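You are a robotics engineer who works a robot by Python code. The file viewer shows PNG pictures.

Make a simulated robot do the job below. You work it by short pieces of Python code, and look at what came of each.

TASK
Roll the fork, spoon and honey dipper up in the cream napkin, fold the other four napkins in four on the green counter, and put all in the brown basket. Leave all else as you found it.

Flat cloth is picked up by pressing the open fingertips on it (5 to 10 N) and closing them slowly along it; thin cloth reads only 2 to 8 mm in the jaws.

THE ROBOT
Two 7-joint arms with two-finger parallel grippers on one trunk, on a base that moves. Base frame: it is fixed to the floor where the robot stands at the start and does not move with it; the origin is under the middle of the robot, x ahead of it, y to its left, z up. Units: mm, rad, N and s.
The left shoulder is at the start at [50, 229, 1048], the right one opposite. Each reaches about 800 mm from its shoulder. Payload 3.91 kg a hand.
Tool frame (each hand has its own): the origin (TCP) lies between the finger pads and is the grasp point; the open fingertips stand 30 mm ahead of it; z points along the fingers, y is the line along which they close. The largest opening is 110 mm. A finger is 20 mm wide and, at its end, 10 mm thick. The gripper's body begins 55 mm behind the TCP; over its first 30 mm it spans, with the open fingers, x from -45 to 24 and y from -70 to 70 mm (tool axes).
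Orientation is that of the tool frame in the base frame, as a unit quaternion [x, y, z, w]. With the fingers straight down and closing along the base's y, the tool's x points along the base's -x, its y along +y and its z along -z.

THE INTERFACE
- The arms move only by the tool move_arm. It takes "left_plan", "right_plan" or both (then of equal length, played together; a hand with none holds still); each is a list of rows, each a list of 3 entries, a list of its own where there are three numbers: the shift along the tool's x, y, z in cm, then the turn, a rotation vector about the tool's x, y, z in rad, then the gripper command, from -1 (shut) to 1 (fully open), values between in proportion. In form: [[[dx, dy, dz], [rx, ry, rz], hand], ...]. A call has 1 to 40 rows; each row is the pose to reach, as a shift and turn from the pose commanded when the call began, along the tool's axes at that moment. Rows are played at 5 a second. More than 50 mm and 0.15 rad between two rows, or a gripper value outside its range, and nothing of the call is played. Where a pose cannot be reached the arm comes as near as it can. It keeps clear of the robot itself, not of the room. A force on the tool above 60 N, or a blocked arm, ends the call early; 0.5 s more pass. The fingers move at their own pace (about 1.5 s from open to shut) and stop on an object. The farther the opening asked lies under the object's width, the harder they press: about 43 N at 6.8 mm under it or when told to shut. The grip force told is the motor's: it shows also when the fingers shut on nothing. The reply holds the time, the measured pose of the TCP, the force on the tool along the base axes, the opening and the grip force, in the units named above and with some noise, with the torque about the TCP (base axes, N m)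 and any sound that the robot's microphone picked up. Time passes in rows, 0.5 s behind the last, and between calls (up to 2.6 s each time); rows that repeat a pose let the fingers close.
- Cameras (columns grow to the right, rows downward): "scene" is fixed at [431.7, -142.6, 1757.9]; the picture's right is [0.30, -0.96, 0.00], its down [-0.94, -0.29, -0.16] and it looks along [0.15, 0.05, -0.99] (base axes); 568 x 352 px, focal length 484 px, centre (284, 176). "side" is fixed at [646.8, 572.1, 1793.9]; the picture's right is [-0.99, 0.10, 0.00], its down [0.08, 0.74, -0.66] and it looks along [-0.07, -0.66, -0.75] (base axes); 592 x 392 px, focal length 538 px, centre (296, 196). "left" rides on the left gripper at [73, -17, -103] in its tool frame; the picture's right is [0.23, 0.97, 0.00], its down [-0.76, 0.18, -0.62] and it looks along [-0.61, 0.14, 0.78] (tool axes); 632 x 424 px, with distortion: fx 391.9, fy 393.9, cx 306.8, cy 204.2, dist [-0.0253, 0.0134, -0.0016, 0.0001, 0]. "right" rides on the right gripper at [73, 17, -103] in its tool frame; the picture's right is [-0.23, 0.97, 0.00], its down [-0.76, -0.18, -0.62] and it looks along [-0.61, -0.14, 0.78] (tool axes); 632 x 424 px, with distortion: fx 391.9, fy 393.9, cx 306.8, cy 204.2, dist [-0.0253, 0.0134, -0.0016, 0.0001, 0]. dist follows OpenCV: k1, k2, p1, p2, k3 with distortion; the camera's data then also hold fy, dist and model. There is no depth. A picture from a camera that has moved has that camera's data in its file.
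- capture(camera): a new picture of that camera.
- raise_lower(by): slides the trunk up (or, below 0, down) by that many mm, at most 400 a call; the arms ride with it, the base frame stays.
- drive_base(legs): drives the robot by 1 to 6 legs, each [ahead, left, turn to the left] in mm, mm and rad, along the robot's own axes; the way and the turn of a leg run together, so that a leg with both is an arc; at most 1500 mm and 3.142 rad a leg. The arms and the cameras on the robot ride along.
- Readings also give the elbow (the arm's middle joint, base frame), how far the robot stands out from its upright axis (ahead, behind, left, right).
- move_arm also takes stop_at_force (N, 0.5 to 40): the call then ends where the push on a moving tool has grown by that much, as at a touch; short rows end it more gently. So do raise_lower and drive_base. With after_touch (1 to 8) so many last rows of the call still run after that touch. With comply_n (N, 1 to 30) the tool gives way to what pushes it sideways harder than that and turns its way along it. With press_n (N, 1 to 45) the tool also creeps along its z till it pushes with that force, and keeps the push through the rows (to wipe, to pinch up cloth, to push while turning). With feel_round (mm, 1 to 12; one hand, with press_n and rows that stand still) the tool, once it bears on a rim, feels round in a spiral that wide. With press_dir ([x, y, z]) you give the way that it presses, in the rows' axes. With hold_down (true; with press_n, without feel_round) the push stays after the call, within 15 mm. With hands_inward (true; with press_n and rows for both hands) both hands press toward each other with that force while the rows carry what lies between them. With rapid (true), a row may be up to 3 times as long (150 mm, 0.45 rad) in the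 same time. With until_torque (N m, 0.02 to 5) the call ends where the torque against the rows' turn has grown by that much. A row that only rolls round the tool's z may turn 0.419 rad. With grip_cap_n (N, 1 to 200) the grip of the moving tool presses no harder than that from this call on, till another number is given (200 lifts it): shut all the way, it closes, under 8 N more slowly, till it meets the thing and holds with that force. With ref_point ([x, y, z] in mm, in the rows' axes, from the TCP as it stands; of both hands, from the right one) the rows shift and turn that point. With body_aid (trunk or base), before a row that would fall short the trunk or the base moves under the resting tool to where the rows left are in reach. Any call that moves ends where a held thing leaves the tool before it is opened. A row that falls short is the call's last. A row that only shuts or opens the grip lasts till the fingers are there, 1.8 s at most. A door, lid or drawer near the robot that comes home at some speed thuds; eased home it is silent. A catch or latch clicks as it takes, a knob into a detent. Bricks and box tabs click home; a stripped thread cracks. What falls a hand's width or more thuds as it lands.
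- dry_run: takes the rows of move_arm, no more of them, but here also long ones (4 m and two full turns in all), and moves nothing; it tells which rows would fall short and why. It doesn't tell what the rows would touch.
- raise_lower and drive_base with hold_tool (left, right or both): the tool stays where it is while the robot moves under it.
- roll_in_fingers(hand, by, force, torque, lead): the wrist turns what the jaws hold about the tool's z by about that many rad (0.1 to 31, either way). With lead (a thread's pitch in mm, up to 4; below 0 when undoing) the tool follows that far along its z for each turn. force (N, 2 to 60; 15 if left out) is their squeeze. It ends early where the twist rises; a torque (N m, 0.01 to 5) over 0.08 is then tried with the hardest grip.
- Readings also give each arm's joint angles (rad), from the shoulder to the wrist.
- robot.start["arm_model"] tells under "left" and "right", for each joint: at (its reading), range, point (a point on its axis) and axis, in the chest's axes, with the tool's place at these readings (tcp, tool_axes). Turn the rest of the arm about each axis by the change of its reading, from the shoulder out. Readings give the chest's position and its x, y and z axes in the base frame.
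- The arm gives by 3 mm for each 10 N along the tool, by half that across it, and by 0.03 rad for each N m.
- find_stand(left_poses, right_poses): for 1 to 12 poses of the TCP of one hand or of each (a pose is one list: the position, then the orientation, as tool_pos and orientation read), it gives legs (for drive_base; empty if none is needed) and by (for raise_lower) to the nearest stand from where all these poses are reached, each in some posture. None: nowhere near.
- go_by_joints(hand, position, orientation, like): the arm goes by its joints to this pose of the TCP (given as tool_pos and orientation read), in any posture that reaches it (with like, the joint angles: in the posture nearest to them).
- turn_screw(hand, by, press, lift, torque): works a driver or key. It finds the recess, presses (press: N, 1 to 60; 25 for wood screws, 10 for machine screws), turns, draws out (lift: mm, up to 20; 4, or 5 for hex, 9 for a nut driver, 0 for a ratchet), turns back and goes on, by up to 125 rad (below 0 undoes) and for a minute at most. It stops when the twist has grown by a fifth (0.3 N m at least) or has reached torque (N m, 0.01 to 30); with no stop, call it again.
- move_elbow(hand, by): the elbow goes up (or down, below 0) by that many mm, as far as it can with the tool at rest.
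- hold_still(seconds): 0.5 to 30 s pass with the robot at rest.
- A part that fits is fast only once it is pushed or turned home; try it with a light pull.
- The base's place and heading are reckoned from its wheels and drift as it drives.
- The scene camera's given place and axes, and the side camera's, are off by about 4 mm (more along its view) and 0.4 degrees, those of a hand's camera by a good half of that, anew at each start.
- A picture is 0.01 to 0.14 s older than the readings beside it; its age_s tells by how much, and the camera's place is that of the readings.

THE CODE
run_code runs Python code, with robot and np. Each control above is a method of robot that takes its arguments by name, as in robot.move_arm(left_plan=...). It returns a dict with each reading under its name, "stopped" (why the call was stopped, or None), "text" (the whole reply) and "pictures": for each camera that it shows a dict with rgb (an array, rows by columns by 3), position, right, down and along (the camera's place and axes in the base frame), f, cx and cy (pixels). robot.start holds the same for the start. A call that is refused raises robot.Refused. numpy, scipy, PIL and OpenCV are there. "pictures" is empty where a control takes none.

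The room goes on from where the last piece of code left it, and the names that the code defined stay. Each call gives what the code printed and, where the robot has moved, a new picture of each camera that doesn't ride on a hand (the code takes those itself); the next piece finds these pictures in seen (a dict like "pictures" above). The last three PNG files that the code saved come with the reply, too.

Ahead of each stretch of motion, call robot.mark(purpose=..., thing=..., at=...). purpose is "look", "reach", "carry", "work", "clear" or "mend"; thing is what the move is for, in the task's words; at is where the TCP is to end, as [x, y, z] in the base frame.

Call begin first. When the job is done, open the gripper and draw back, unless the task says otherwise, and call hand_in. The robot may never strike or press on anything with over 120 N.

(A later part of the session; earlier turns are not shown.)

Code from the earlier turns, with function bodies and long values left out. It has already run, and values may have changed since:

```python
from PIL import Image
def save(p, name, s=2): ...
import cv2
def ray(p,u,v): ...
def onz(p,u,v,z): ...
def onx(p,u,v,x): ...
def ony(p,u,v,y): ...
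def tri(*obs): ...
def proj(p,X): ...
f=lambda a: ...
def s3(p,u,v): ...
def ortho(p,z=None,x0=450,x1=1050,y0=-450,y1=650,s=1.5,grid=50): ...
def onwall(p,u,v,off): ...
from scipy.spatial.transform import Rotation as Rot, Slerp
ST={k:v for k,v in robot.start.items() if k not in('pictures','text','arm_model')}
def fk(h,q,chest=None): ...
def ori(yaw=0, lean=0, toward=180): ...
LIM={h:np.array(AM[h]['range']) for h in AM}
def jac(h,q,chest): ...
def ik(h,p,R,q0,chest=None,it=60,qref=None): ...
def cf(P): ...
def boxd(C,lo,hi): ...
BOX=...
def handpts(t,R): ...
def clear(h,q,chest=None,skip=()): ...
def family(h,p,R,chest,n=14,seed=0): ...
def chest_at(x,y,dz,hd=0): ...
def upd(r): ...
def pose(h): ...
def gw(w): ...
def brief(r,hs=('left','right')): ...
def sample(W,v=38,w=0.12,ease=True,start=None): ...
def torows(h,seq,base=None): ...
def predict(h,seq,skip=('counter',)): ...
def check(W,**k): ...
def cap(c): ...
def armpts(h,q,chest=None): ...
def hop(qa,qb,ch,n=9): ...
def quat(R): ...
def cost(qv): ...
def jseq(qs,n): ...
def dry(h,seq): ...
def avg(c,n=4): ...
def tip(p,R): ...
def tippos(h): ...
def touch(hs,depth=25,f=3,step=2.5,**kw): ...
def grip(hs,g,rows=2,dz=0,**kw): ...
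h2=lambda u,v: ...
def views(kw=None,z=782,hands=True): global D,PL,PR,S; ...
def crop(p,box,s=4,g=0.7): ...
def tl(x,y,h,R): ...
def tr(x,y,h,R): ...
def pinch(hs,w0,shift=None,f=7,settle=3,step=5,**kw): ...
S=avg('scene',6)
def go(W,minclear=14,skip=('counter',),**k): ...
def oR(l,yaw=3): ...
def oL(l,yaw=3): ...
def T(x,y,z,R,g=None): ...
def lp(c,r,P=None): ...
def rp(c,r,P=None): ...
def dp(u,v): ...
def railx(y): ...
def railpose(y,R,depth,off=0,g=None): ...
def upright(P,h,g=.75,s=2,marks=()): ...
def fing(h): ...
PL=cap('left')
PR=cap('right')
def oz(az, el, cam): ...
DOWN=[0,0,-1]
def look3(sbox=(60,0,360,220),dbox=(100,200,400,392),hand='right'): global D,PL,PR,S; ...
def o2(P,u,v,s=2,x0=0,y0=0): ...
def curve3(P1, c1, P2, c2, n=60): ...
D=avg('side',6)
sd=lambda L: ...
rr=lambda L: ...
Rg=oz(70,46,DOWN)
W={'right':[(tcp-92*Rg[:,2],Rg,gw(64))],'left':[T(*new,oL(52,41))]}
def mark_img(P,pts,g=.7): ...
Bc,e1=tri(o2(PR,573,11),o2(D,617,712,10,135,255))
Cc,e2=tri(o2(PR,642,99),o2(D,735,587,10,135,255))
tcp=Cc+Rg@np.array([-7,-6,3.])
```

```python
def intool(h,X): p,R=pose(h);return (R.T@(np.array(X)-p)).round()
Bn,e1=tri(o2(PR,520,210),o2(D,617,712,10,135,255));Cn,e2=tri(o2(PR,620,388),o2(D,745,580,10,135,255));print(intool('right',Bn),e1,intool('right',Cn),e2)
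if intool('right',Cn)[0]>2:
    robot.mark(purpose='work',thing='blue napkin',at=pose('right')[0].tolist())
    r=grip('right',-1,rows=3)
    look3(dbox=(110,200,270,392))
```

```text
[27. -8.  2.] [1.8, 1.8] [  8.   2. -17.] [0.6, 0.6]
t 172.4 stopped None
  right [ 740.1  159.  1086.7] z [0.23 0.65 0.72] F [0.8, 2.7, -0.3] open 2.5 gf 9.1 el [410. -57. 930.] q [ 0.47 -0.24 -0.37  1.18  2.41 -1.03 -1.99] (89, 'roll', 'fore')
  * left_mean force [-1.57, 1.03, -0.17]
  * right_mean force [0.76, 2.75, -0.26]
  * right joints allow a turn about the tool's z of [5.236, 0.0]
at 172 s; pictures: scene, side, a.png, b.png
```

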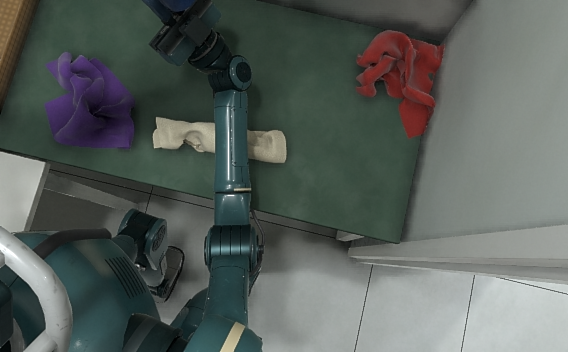

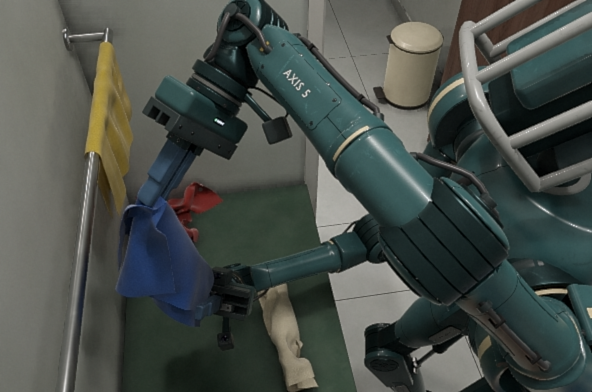

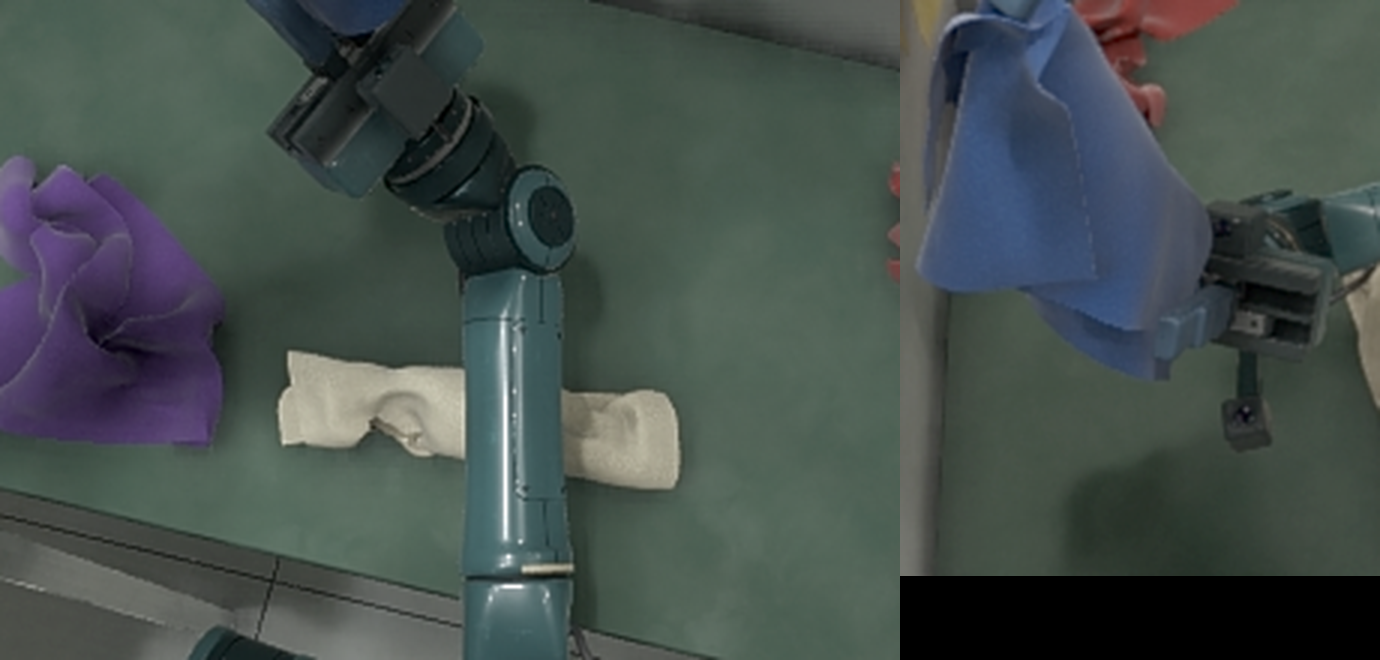

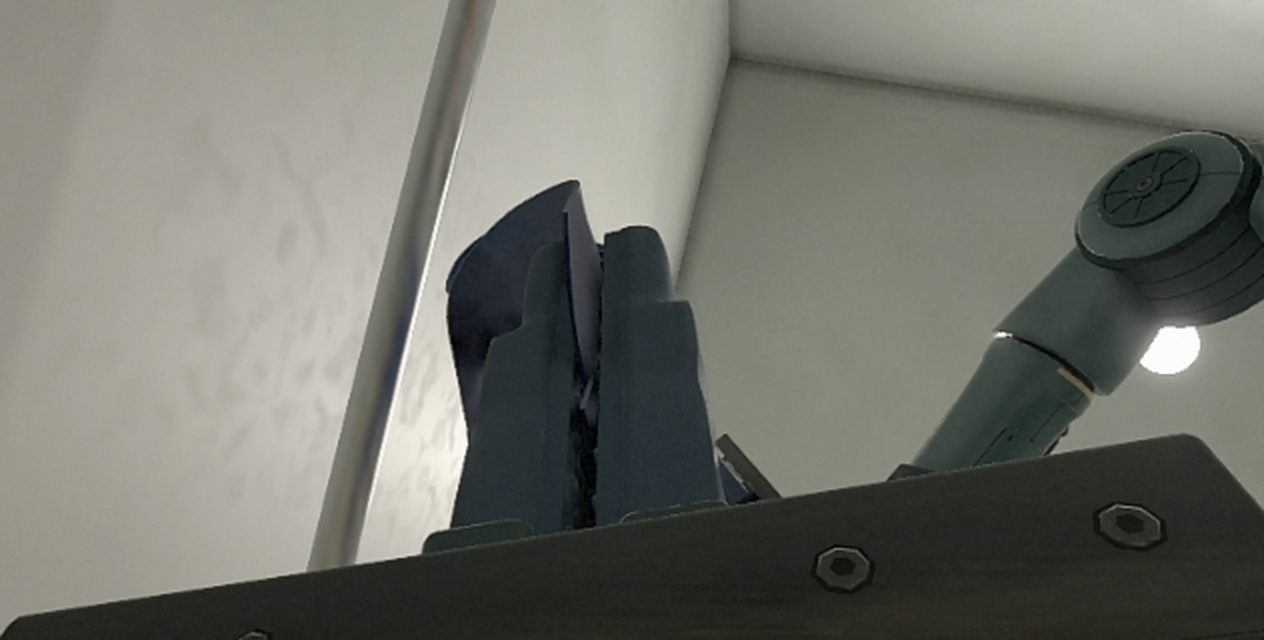

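```python
Rm=oz(35,5,[0.2,-0.7,-0.7])
W={'right':[T(745,110,1150,Rm),T(740,70,1215,oR(62,8))],
   'left':[T(770,290,1260,oL(55,12)),T(765,270,1060,oL(62,-10))]}
S_=check(W,v=22,w=0.09)
print([round(np.linalg.norm(a[0]+30*a[1][:,2]-b[0]-30*b[1][:,2])) for a,b in zip(S_['left'],S_['right'])])
```

```text
right 28 rows {'clear': (-7, 'frame', 'upper', 13), 'ikerr': np.float64(203.3), 'lim': np.float64(0.02), 'q': [2.95, -0.38, -2.55, 2.05, 2.84, 0.09, -0.84], 'el': [335.0, -2.0, 1463.0]}
left 28 rows {'clear': (101, 'rail', 'hand', 19), 'ikerr': np.float64(0.0), 'lim': np.float64(0.16), 'q': [2.12, 1.03, -2.29, 2.35, 0.41, -1.06, 0.16], 'el': [490.0, 573.0, 1267.0]}
dry: right hand would fall short: row 19, 20, 21, 22, 23, 24, 25, 26, 27, 28 (row 19: joint 3, 5 at its end (1 is at the shoulder); short by 8.0 mm and 0.105 rad; another posture of the arm reaches the last pose; with body_aid the robot looks for a place from which the rows are in reach)
[237, 236, 235, 234, 233, 232, 230, 229, 228, 227, 225, 223, 221, 219, 216, 212, 208, 204, 199, 196, 195, 197, 201, 209, 221, 235, 248, 254]
at 172 s; pictures: scene, side
```

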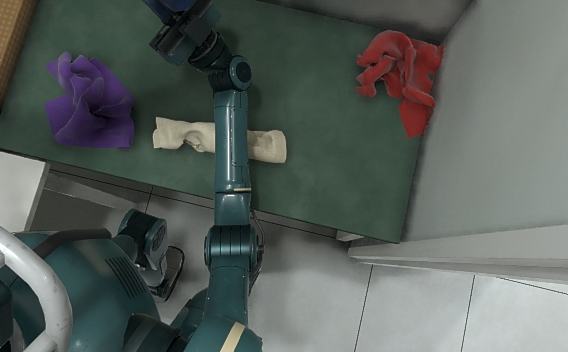

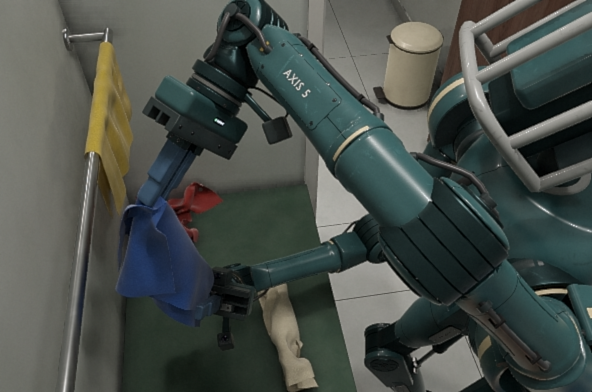

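```python
W={'right':[T(745,150,1130,oz(68,-5,DOWN)),T(742,110,1175,oz(40,-30,[0.3,-0.7,-0.6])),T(740,70,1205,oR(58,8))],
   'left':[T(768,230,1325,oL(53,25)),T(770,300,1220,oL(56,3)),T(775,270,1050,oL(58,-12))]}
S_=check(W,v=24,w=0.10)
print([round(np.linalg.norm(a[0]+30*a[1][:,2]-b[0]-30*b[1][:,2])) for a,b in zip(S_['left'],S_['right'])])
```

```text
right 28 rows {'clear': (-3, 'frame', 'upper', 13), 'ikerr': np.float64(0.1), 'lim': np.float64(0.19), 'q': [1.98, 0.4, -1.54, 1.97, 1.0, -1.37, -0.16], 'el': [503.0, -252.0, 1306.0]}
left 28 rows {'clear': (96, 'rail', 'hand', 20), 'ikerr': np.float64(0.0), 'lim': np.float64(0.17), 'q': [2.1, 1.04, -2.25, 2.29, 0.52, -0.97, 0.04], 'el': [490.0, 574.0, 1263.0]}
dry: every row is in reach
[236, 233, 230, 227, 224, 221, 218, 216, 213, 212, 209, 205, 202, 199, 198, 197, 197, 197, 197, 197, 198, 201, 206, 214, 225, 238, 250, 255]
at 172 s; pictures: scene, side
```

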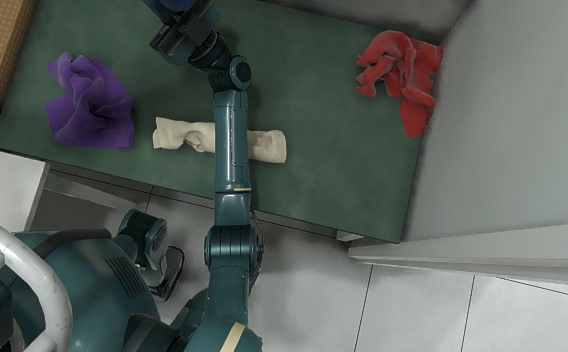

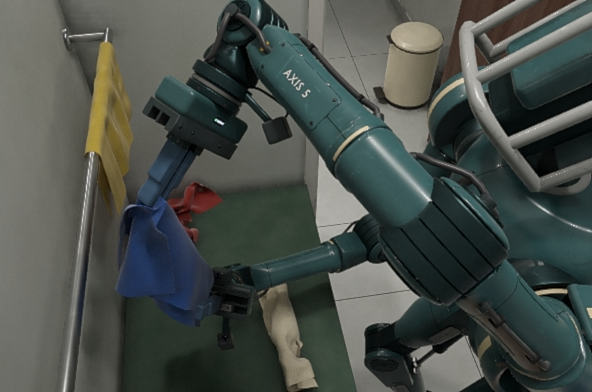

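```python
W={'right':[T(765,195,1125,oz(66,-5,DOWN)),T(775,165,1160,oz(40,-32,[0.3,-0.7,-0.6])),T(772,125,1185,oR(56,8))],
   'left':[T(778,260,1325,oL(53,25)),T(785,345,1220,oL(56,3)),T(795,325,1035,oL(56,-12))]}
S_=check(W,v=24,w=0.10)
print([round(np.linalg.norm(a[0]+30*a[1][:,2]-b[0]-30*b[1][:,2])) for a,b in zip(S_['left'],S_['right'])])
robot.mark(purpose='work',thing='blue napkin',at=W['right'][-1][0].tolist())
r=go(W,v=24,w=0.10,grip_cap_n=200)
look3(dbox=(110,200,270,392))
```

```text
right 28 rows {'clear': (37, 'part', 'upper', 10), 'ikerr': np.float64(0.1), 'lim': np.float64(0.19), 'q': [2.12, 0.18, -1.77, 1.74, 1.1, -1.18, -0.07], 'el': [507.0, -186.0, 1346.0]}
left 28 rows {'clear': (75, 'rail', 'hand', 21), 'ikerr': np.float64(0.0), 'lim': np.float64(0.17), 'q': [2.11, 1.2, -2.3, 2.19, 0.58, -0.81, -0.17], 'el': [456.0, 603.0, 1242.0]}
dry: every row is in reach
[236, 234, 231, 227, 224, 221, 218, 215, 212, 209, 206, 202, 198, 196, 194, 193, 193, 192, 191, 188, 188, 190, 195, 204, 216, 231, 244, 251]
t 178.6 stopped None
  right [ 748.6  121.1 1202. ] z [ 0.82  0.12 -0.56] F [1.1, 3.7, -0.8] open 2.2 gf 42.3 el [ 501. -183. 1358.] q [ 2.17  0.17 -1.81  1.73  1.15 -1.13 -0.06] (102, 'rail', 'hand')
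  left [ 770.6  329.1 1051.7] z [ 0.81 -0.17 -0.56] F [-2.7, 0.8, 1.8] open 2.2 gf 42.8 el [ 454.  606. 1227.] q [ 1.99  1.22 -2.15  2.2   0.59 -0.84 -0.22] (147, 'back', 'hand')
  * left joints allow a turn about the tool's z of [2.967, -3.491]
  * right joints allow a turn about the tool's z of [4.189, -3.142]
at 179 s; pictures: scene, side, a.png, b.png
```

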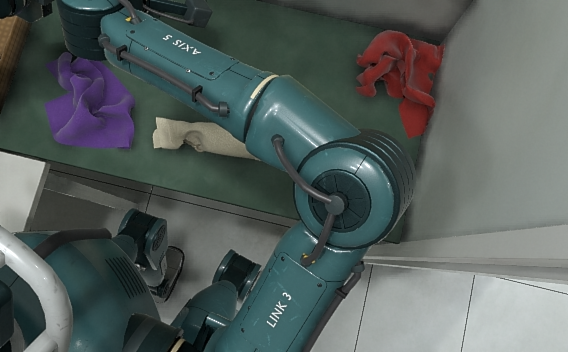

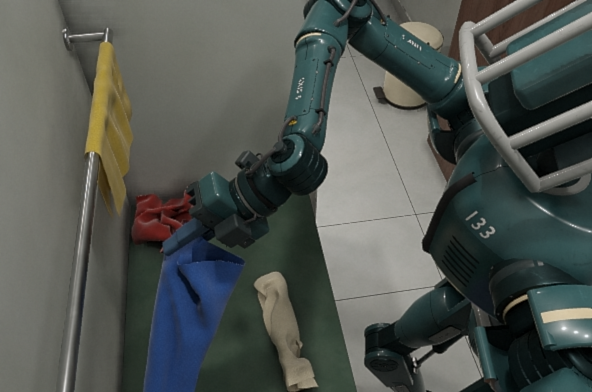

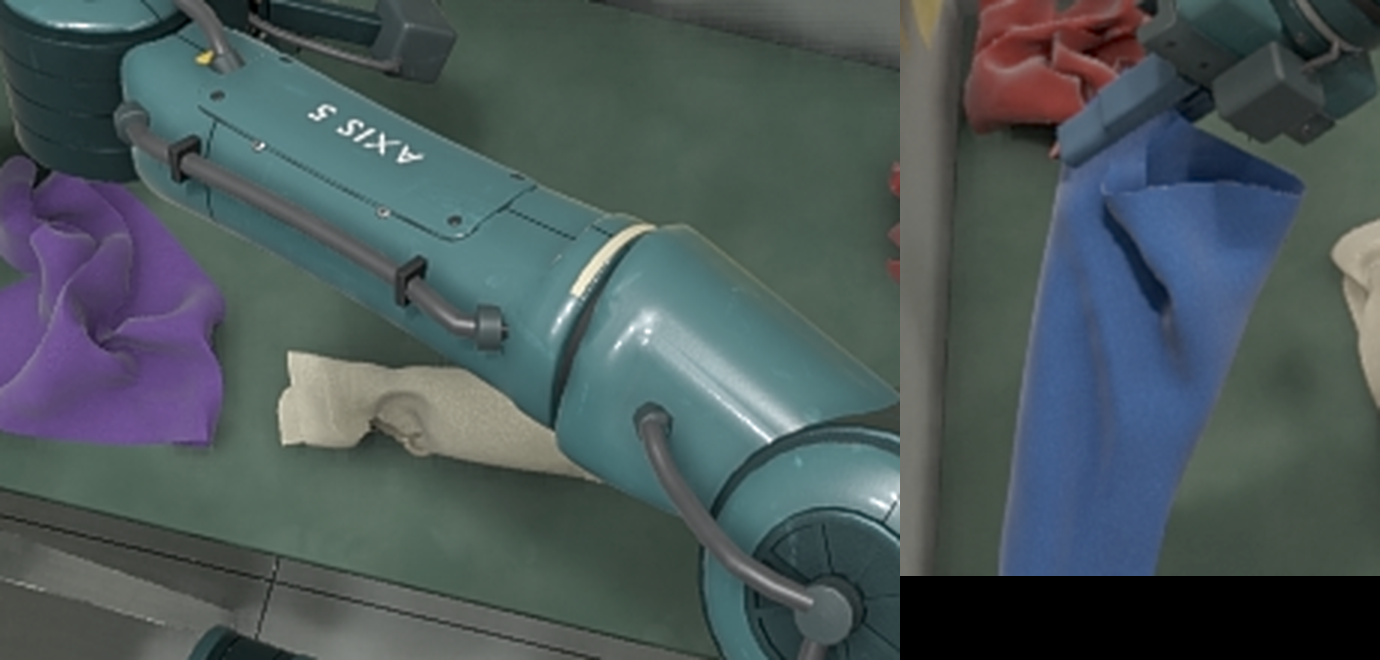

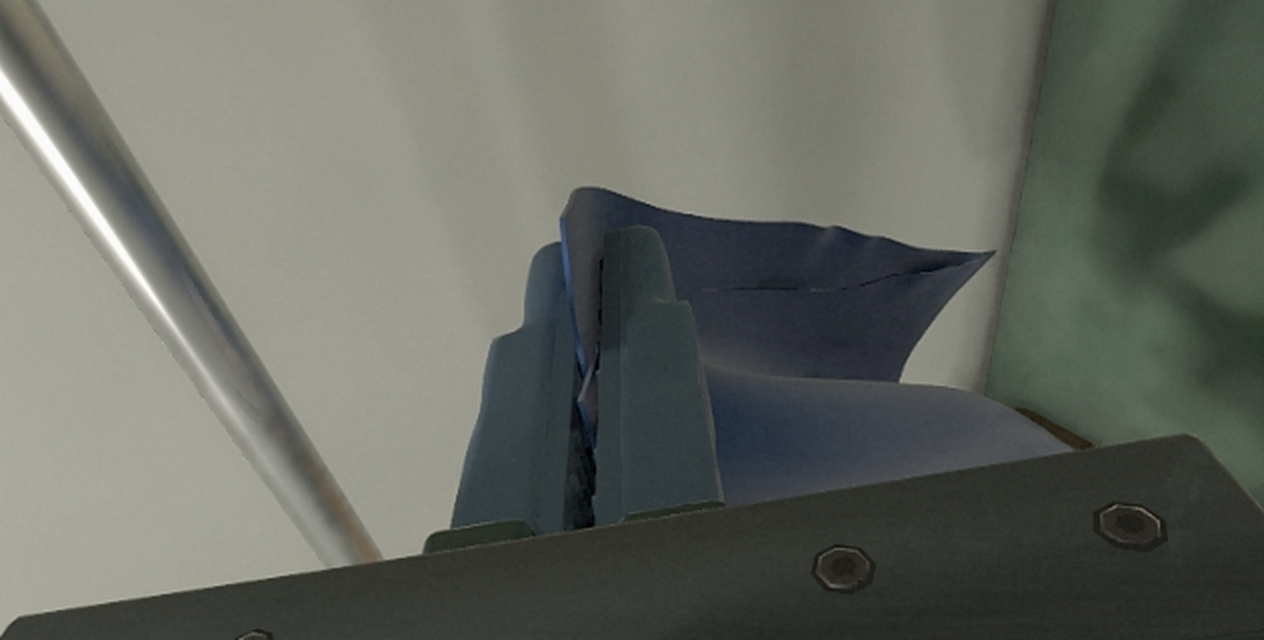

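```python
print(ST.keys())
print(pose('left'), pose('right'))
```

```text
dict_keys(['stopped', 'clock', 'left_tool_pos', 'left_orientation', 'left_force', 'left_ft_torque', 'left_opening', 'left_grip_force', 'left_joint angles', 'left_elbow', 'right_tool_pos', 'right_orientation', 'right_force', 'right_ft_torque', 'right_opening', 'right_grip_force', 'right_joint angles', 'right_elbow', 'trunk travel left (down, up)', 'robot x, y, heading', 'stands out', 'chest position', 'chest axes', "right joints allow a turn about the tool's z of", 'stopped in row 8 (right hand)', 'left_mean force', 'right_mean force', "left joints allow a turn about the tool's z of", 'stopped in row 5 (left hand)', 'the right forearm leant on something, up to 6 N', 'the right forearm leant on something, up to 7 N', 'stopped in row 7 (left hand)', 'stopped in row 9 (right hand)'])
(array([ 770.6,  329.1, 1051.7]), array([[ 0.20459612,  0.54448876,  0.81343249],
       [ 0.97883868, -0.1104887 , -0.17224138],
       [-0.0039084 ,  0.8314591 , -0.55557222]])) (array([ 748.6,  121.1, 1202. ]), array([[ 0.14006903, -0.55936426,  0.81700201],
       [-0.99014162, -0.07954295,  0.11529309],
       [ 0.00049592, -0.82509668, -0.56499134]]))
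at 179 s; pictures: none, as the robot has not moved
```

```python
look3(sbox=(60,0,360,220),dbox=(100,150,400,370),hand='right')
Image.fromarray(crop(PL,(0,0,632,424),2,.7)).save('c.png')
```

```text
at 179 s; pictures: a.png, b.png, c.png
```

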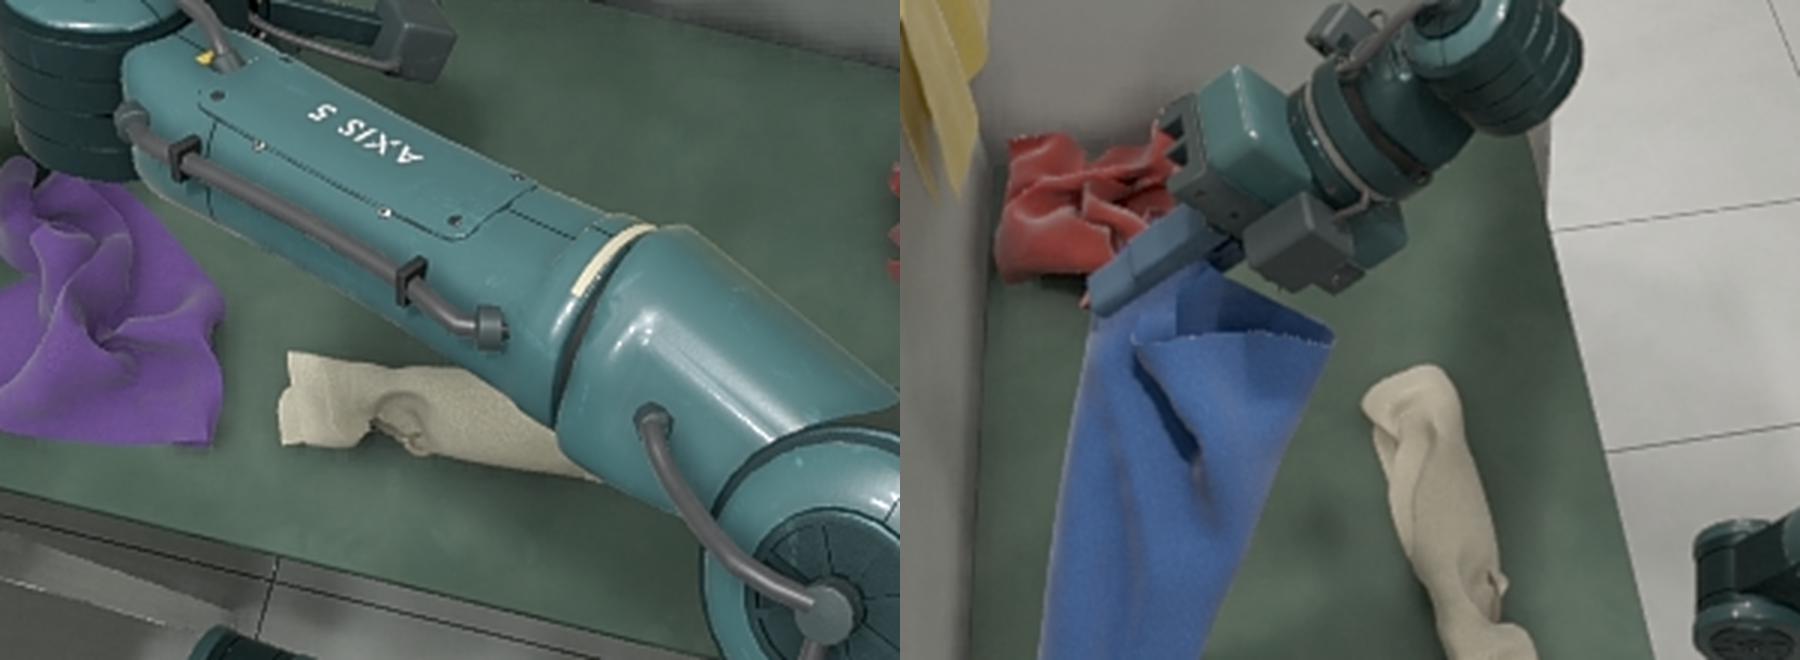

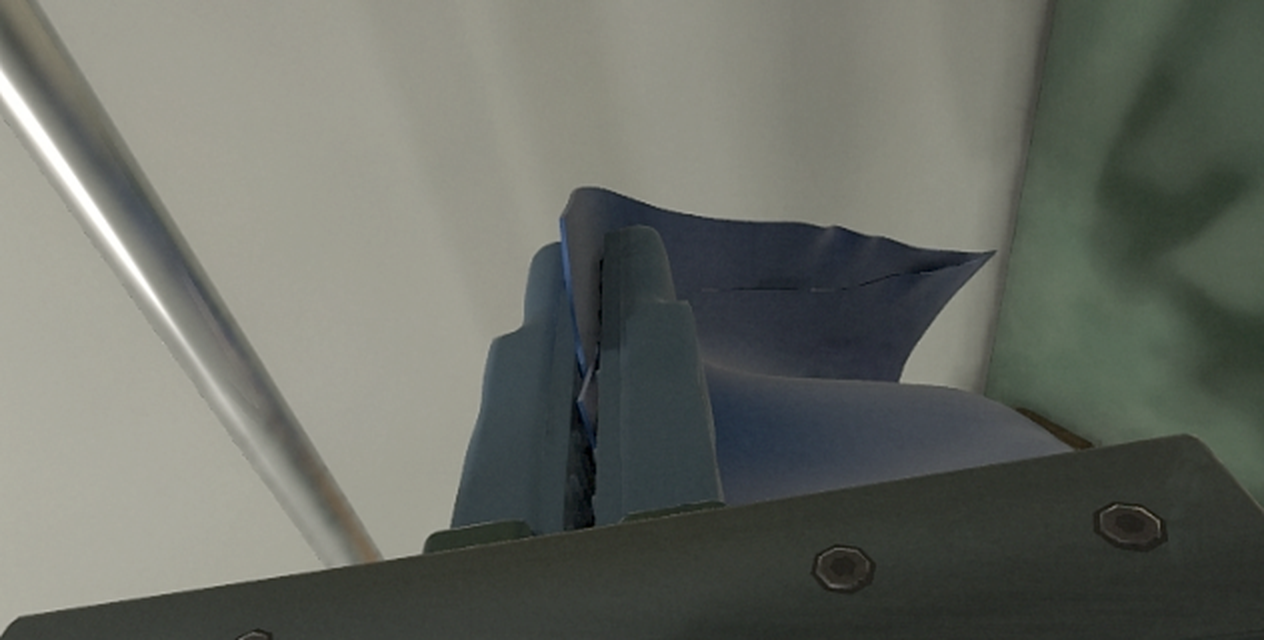

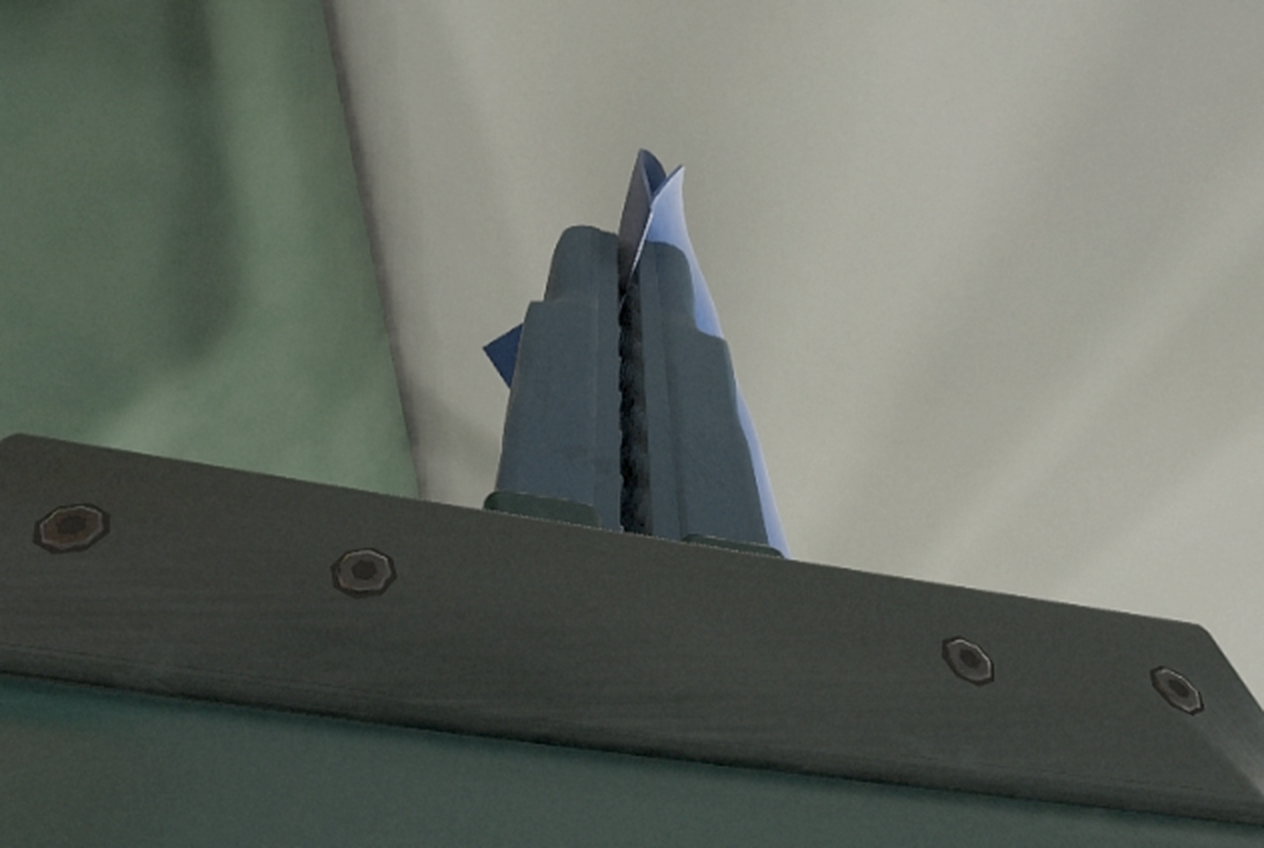

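```python
D=avg('side',6)
Image.fromarray(crop(D,(100,180,330,392),5,.7)).save('a.png')
Image.fromarray(np.concatenate([crop(S,(0,0,568,352),2,.8)],1)).save('b.png')
Image.fromarray(crop(D,(0,0,592,392),2,.8)).save('c.png')
print(proj(D,[tippos('right'),tippos('left')]))
```

```text
[[171.11479448 254.18403336]
 [166.75207654 442.1248939 ]]
at 179 s; pictures: a.png, b.png, c.png
```

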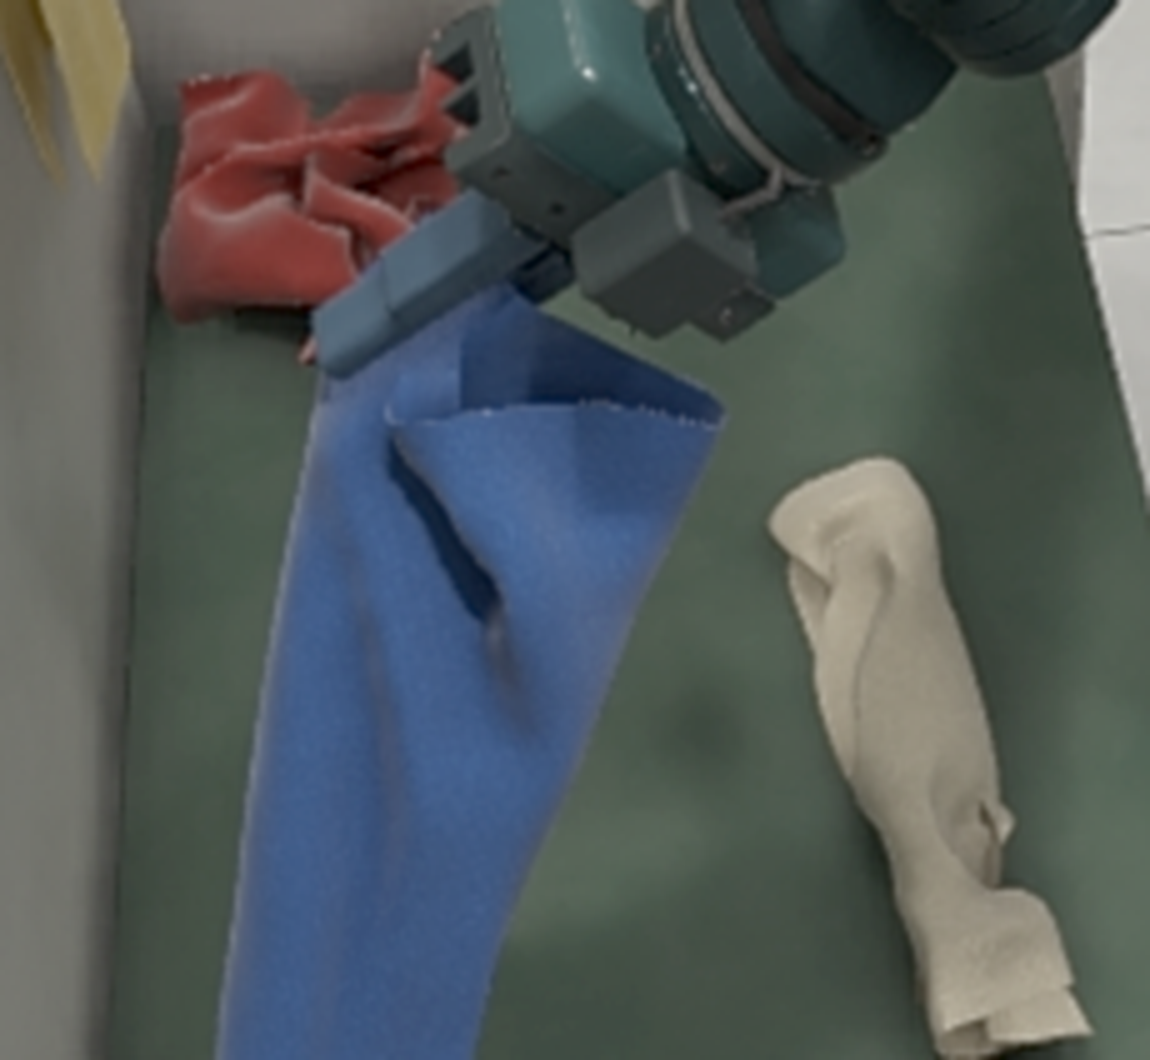

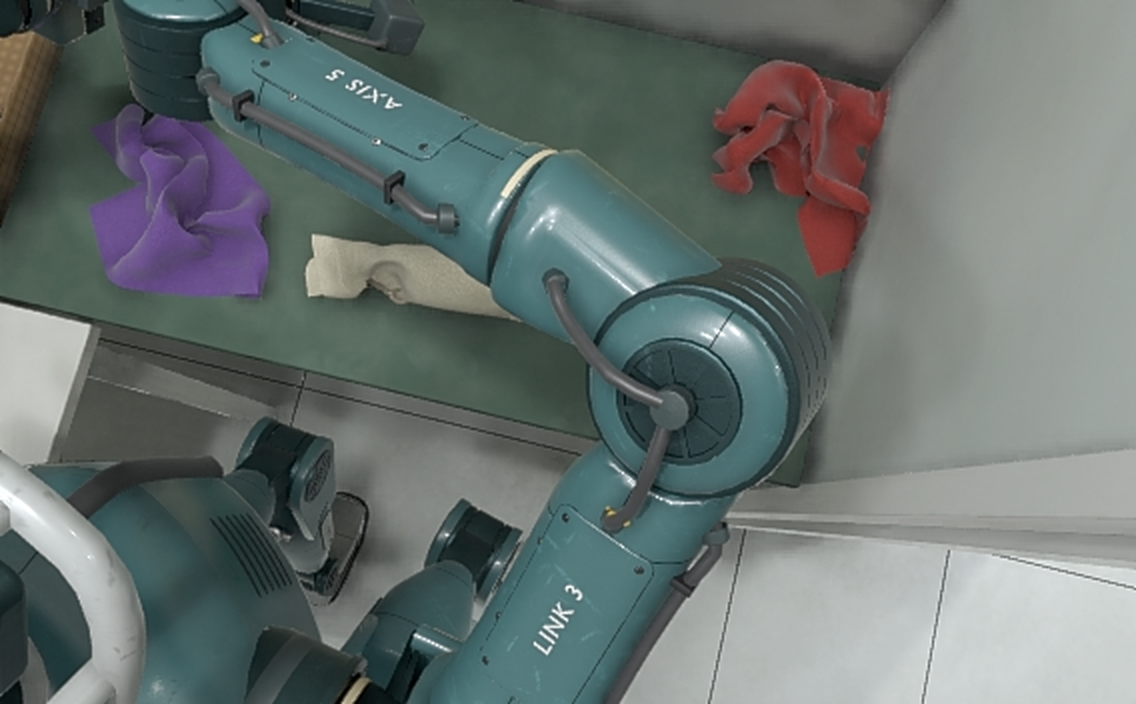

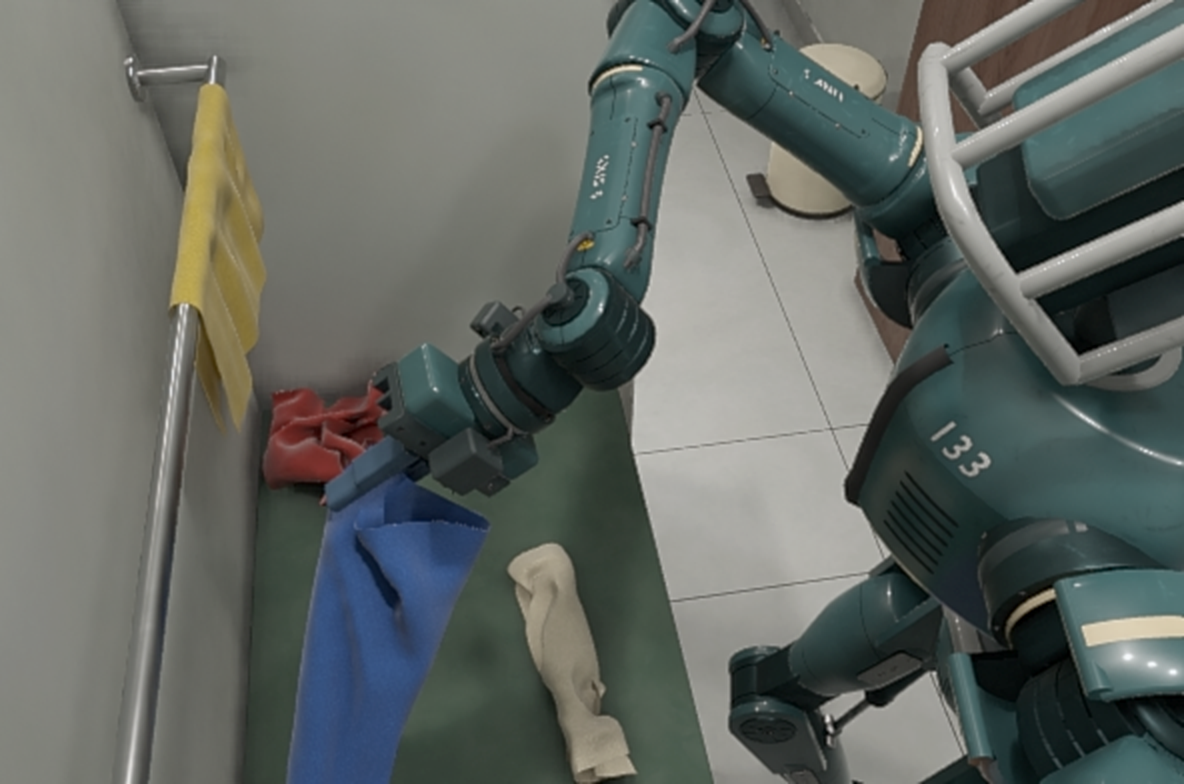

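```python
UP=np.array([0,0,1.])
print(BOX)
pl,Rl=pose('left');pr_,Rr=pose('right')
W={'left':[(pl-Rl[:,2]*8,Rl,gw(40)),(pl-Rl[:,2]*50+[0,25,0],Rl,gw(60)),T(640,335,1110,oz(-62,-20,UP),gw(70))],
   'right':[(pr_,Rr,-1),T(760,120,1182,oR(50,10),-1),T(700,100,1160,oR(18,25),-1)]}
check(W);
```

```text
{'part': ([490, -520, 0], [1200, -384, 2500]), 'frame': ([462, -530, 0], [520, -384, 2500]), 'back': ([935, -600, 0], [1200, 1500, 2500]), 'counter': ([498, -384, 750], [935, 1200, 783]), 'white': ([-400, 345, 0], [490, 1200, 790]), 'rail': ([852, -340, 1275], [935, 420, 1300]), 'basket': ([540, 480, 780], [930, 800, 880]), 'roll': ([595, -125, 780], [700, 160, 812])}
left 23 rows {'clear': (114, 'white', 'upper', 17), 'ikerr': np.float64(206.7), 'lim': np.float64(0.02), 'q': [2.95, 2.43, -2.48, 2.28, 1.77, -1.44, -2.98], 'el': [303.0, 550.0, 962.0]}
right 23 rows {'clear': (92, 'part', 'upper', 12), 'ikerr': np.float64(0.0), 'lim': np.float64(0.57), 'q': [2.1, 0.22, -1.65, 1.52, 1.87, -1.4, -0.82], 'el': [507.0, -198.0, 1340.0]}
dry: left hand would fall short: row 18, 19, 20, 21, 22, 23 (row 18: joint 1, 7 at its end (1 is at the shoulder); short by 4.0 mm and 0.157 rad; another posture of the arm reaches the last pose; with body_aid the robot looks for a place from which the rows are in reach)
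at 179 s; pictures: scene, side
```

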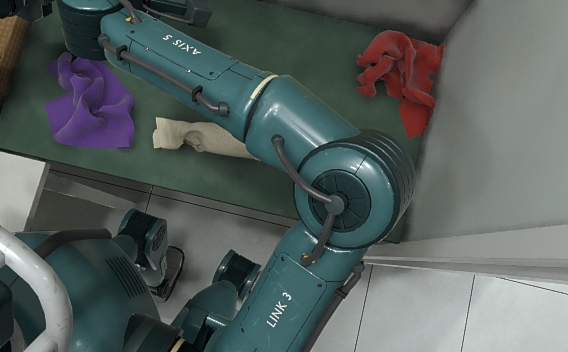

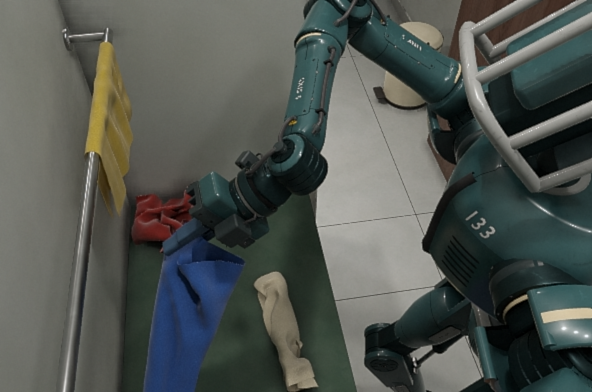

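```python
print(ST['left_joint angles'],ST['left_elbow'],LIM['left'])
for (x,y,z,az,el) in [(690,300,1130,-62,-30),(690,300,1150,-50,-35),(720,290,1130,-45,-25),(720,290,1150,-62,-45),(740,290,1130,-60,-20)]:
    W={'left':[(pl-Rl[:,2]*8,Rl,gw(40)),(pl-Rl[:,2]*40+[0,15,10],Rl,gw(60)),T(x,y,z,oz(az,el,UP),gw(70))]}
    S_=sample(W);print((x,y,z,az,el),len(S_['left']),predict('left',S_['left']))
```

```text
[1.99, 1.223, -2.155, 2.196, 0.588, -0.845, -0.218] [454.1, 606.1, 1227.1] [[-1.15192  2.96706]
 [-0.40143  2.56563]
 [-2.56563  2.56563]
 [ 0.03491  2.51327]
 [-2.86234  2.86234]
 [-2.00713  2.00713]
 [-3.00197  3.00197]]
(690, 300, 1130, -62, -30) 23 {'clear': (112, 'rail', 'hand', 22), 'ikerr': np.float64(147.8), 'lim': np.float64(0.02), 'q': [2.76, 1.59, -2.55, 2.14, 2.15, -0.79, -2.98], 'el': [361.0, 642.0, 1187.0]}
(690, 300, 1150, -50, -35) 22 {'clear': (139, 'rail', 'hand', 3), 'ikerr': np.float64(40.5), 'lim': np.float64(0.02), 'q': [2.29, 1.55, -1.95, 2.24, 1.83, -0.86, -2.98], 'el': [366.0, 641.0, 1198.0]}
(720, 290, 1130, -45, -25) 21 {'clear': (139, 'rail', 'hand', 3), 'ikerr': np.float64(9.2), 'lim': np.float64(0.02), 'q': [2.2, 1.56, -2.07, 2.28, 1.56, -0.54, -2.98], 'el': [366.0, 641.0, 1192.0]}
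(720, 290, 1150, -62, -45) 23 {'clear': (78, 'rail', 'hand', 22), 'ikerr': np.float64(67.6), 'lim': np.float64(0.02), 'q': [0.87, 0.87, -0.16, 1.96, 1.57, -1.71, -2.98], 'el': [501.0, 549.0, 1073.0]}
(740, 290, 1130, -60, -20) 22 {'clear': (73, 'basket', 'upper', 21), 'ikerr': np.float64(159.1), 'lim': np.float64(0.02), 'q': [0.41, 0.73, 0.19, 2.02, 1.57, -1.34, -2.98], 'el': [440.0, 531.0, 987.0]}
at 179 s; pictures: none, as the robot has not moved
```

```python
def oS(h,lean,yaw,tilt):
    R=(oL if h=='left' else oR)(lean,yaw)
    return R@Rot.from_rotvec([0,-np.radians(tilt),0]).as_matrix()
print(oS('left',18,25,40).round(2),oS('right',18,25,20).round(2))
for (x,y,z,l,yw,t) in [(660,270,1150,18,25,40),(660,270,1150,30,25,40),(700,270,1150,30,10,40),(700,270,1150,20,10,40),(700,270,1150,20,10,55),(660,270,1150,20,25,55)]:
    W={'left':[(pl-Rl[:,2]*8,Rl,gw(40)),(pl-Rl[:,2]*40+[0,15,10],Rl,gw(60)),T(x,y,z,oS('left',l,yw,t),gw(70))]}
    S_=sample(W);print((x,y,z,l,yw,t),len(S_['left']),predict('left',S_['left']))
```

```text
[[-0.14  0.86  0.49]
 [ 0.78  0.4  -0.48]
 [-0.61  0.31 -0.73]] [[ 0.49 -0.86  0.12]
 [-0.81 -0.4   0.43]
 [-0.33 -0.31 -0.89]]
(660, 270, 1150, 18, 25, 40) 12 {'clear': (138, 'rail', 'hand', 4), 'ikerr': np.float64(0.1), 'lim': np.float64(0.16), 'q': [2.38, 1.37, -1.93, 2.32, 1.74, -1.06, -0.12], 'el': [402.0, 627.0, 1240.0]}
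(660, 270, 1150, 30, 25, 40) 11 {'clear': (139, 'rail', 'hand', 3), 'ikerr': np.float64(0.0), 'lim': np.float64(0.07), 'q': [2.38, 1.39, -1.93, 2.45, 1.5, -1.05, -0.05], 'el': [398.0, 629.0, 1236.0]}
(700, 270, 1150, 30, 10, 40) 11 {'clear': (120, 'rail', 'hand', 10), 'ikerr': np.float64(0.1), 'lim': np.float64(0.2), 'q': [2.32, 1.36, -1.99, 2.2, 1.79, -0.9, -0.61], 'el': [408.0, 625.0, 1238.0]}
(700, 270, 1150, 20, 10, 40) 12 {'clear': (107, 'rail', 'hand', 11), 'ikerr': np.float64(0.0), 'lim': np.float64(0.2), 'q': [2.31, 1.3, -1.98, 2.09, 1.98, -0.98, -0.65], 'el': [421.0, 618.0, 1250.0]}
(700, 270, 1150, 20, 10, 55) 13 {'clear': (109, 'rail', 'hand', 12), 'ikerr': np.float64(0.1), 'lim': np.float64(0.2), 'q': [2.25, 1.42, -2.03, 2.07, 2.23, -0.81, -0.98], 'el': [398.0, 631.0, 1222.0]}
(660, 270, 1150, 20, 25, 55) 13 {'clear': (139, 'rail', 'hand', 3), 'ikerr': np.float64(0.1), 'lim': np.float64(0.14), 'q': [2.34, 1.57, -2.0, 2.38, 1.75, -0.81, -0.34], 'el': [362.0, 642.0, 1194.0]}
at 179 s; pictures: none, as the robot has not moved
```

```python
robot.mark(purpose='reach',thing='blue napkin',at=tip([665,280,1150],oS('left',20,25,40)).tolist())
W={'left':[(pl-Rl[:,2]*3,Rl,gw(35)),(pl-Rl[:,2]*45+[0,15,10],Rl,gw(60)),T(665,280,1150,oS('left',20,25,40),gw(70))],
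   'right':[(pr_,Rr,-1),T(765,122,1183,oR(52,9),-1),T(705,100,1165,oR(18,25),-1)]}
go(W,v=[10,30,38],w=0.1);
look3(sbox=(0,0,300,220),dbox=(100,172,400,392),hand='left')
Image.fromarray(crop(PR,(0,0,632,320),2,.7)).save('c.png')
```

```text
t 183.0 stopped None
  left [ 650.4  294.4 1171.8] z [ 0.51 -0.47 -0.72] F [-1.7, 1.5, 0.6] open 70.7 gf 0.1 el [ 398.  629. 1230.] q [ 2.3   1.4  -1.85  2.32  1.71 -1.08 -0.16] (148, 'rail', 'hand')
  right [ 695.6   96.2 1193.9] z [ 0.29  0.13 -0.95] F [0.3, 0.9, 0.8] open 2.2 gf 43.2 el [ 507. -196. 1342.] q [ 2.1   0.21 -1.65  1.5   1.87 -1.41 -0.83] (98, 'rail', 'hand')
  * left joints allow a turn about the tool's z of [2.793, -3.142]
  * right joints allow a turn about the tool's z of [4.363, -2.094]
at 184 s; pictures: scene, side, a.png, b.png, c.png
```

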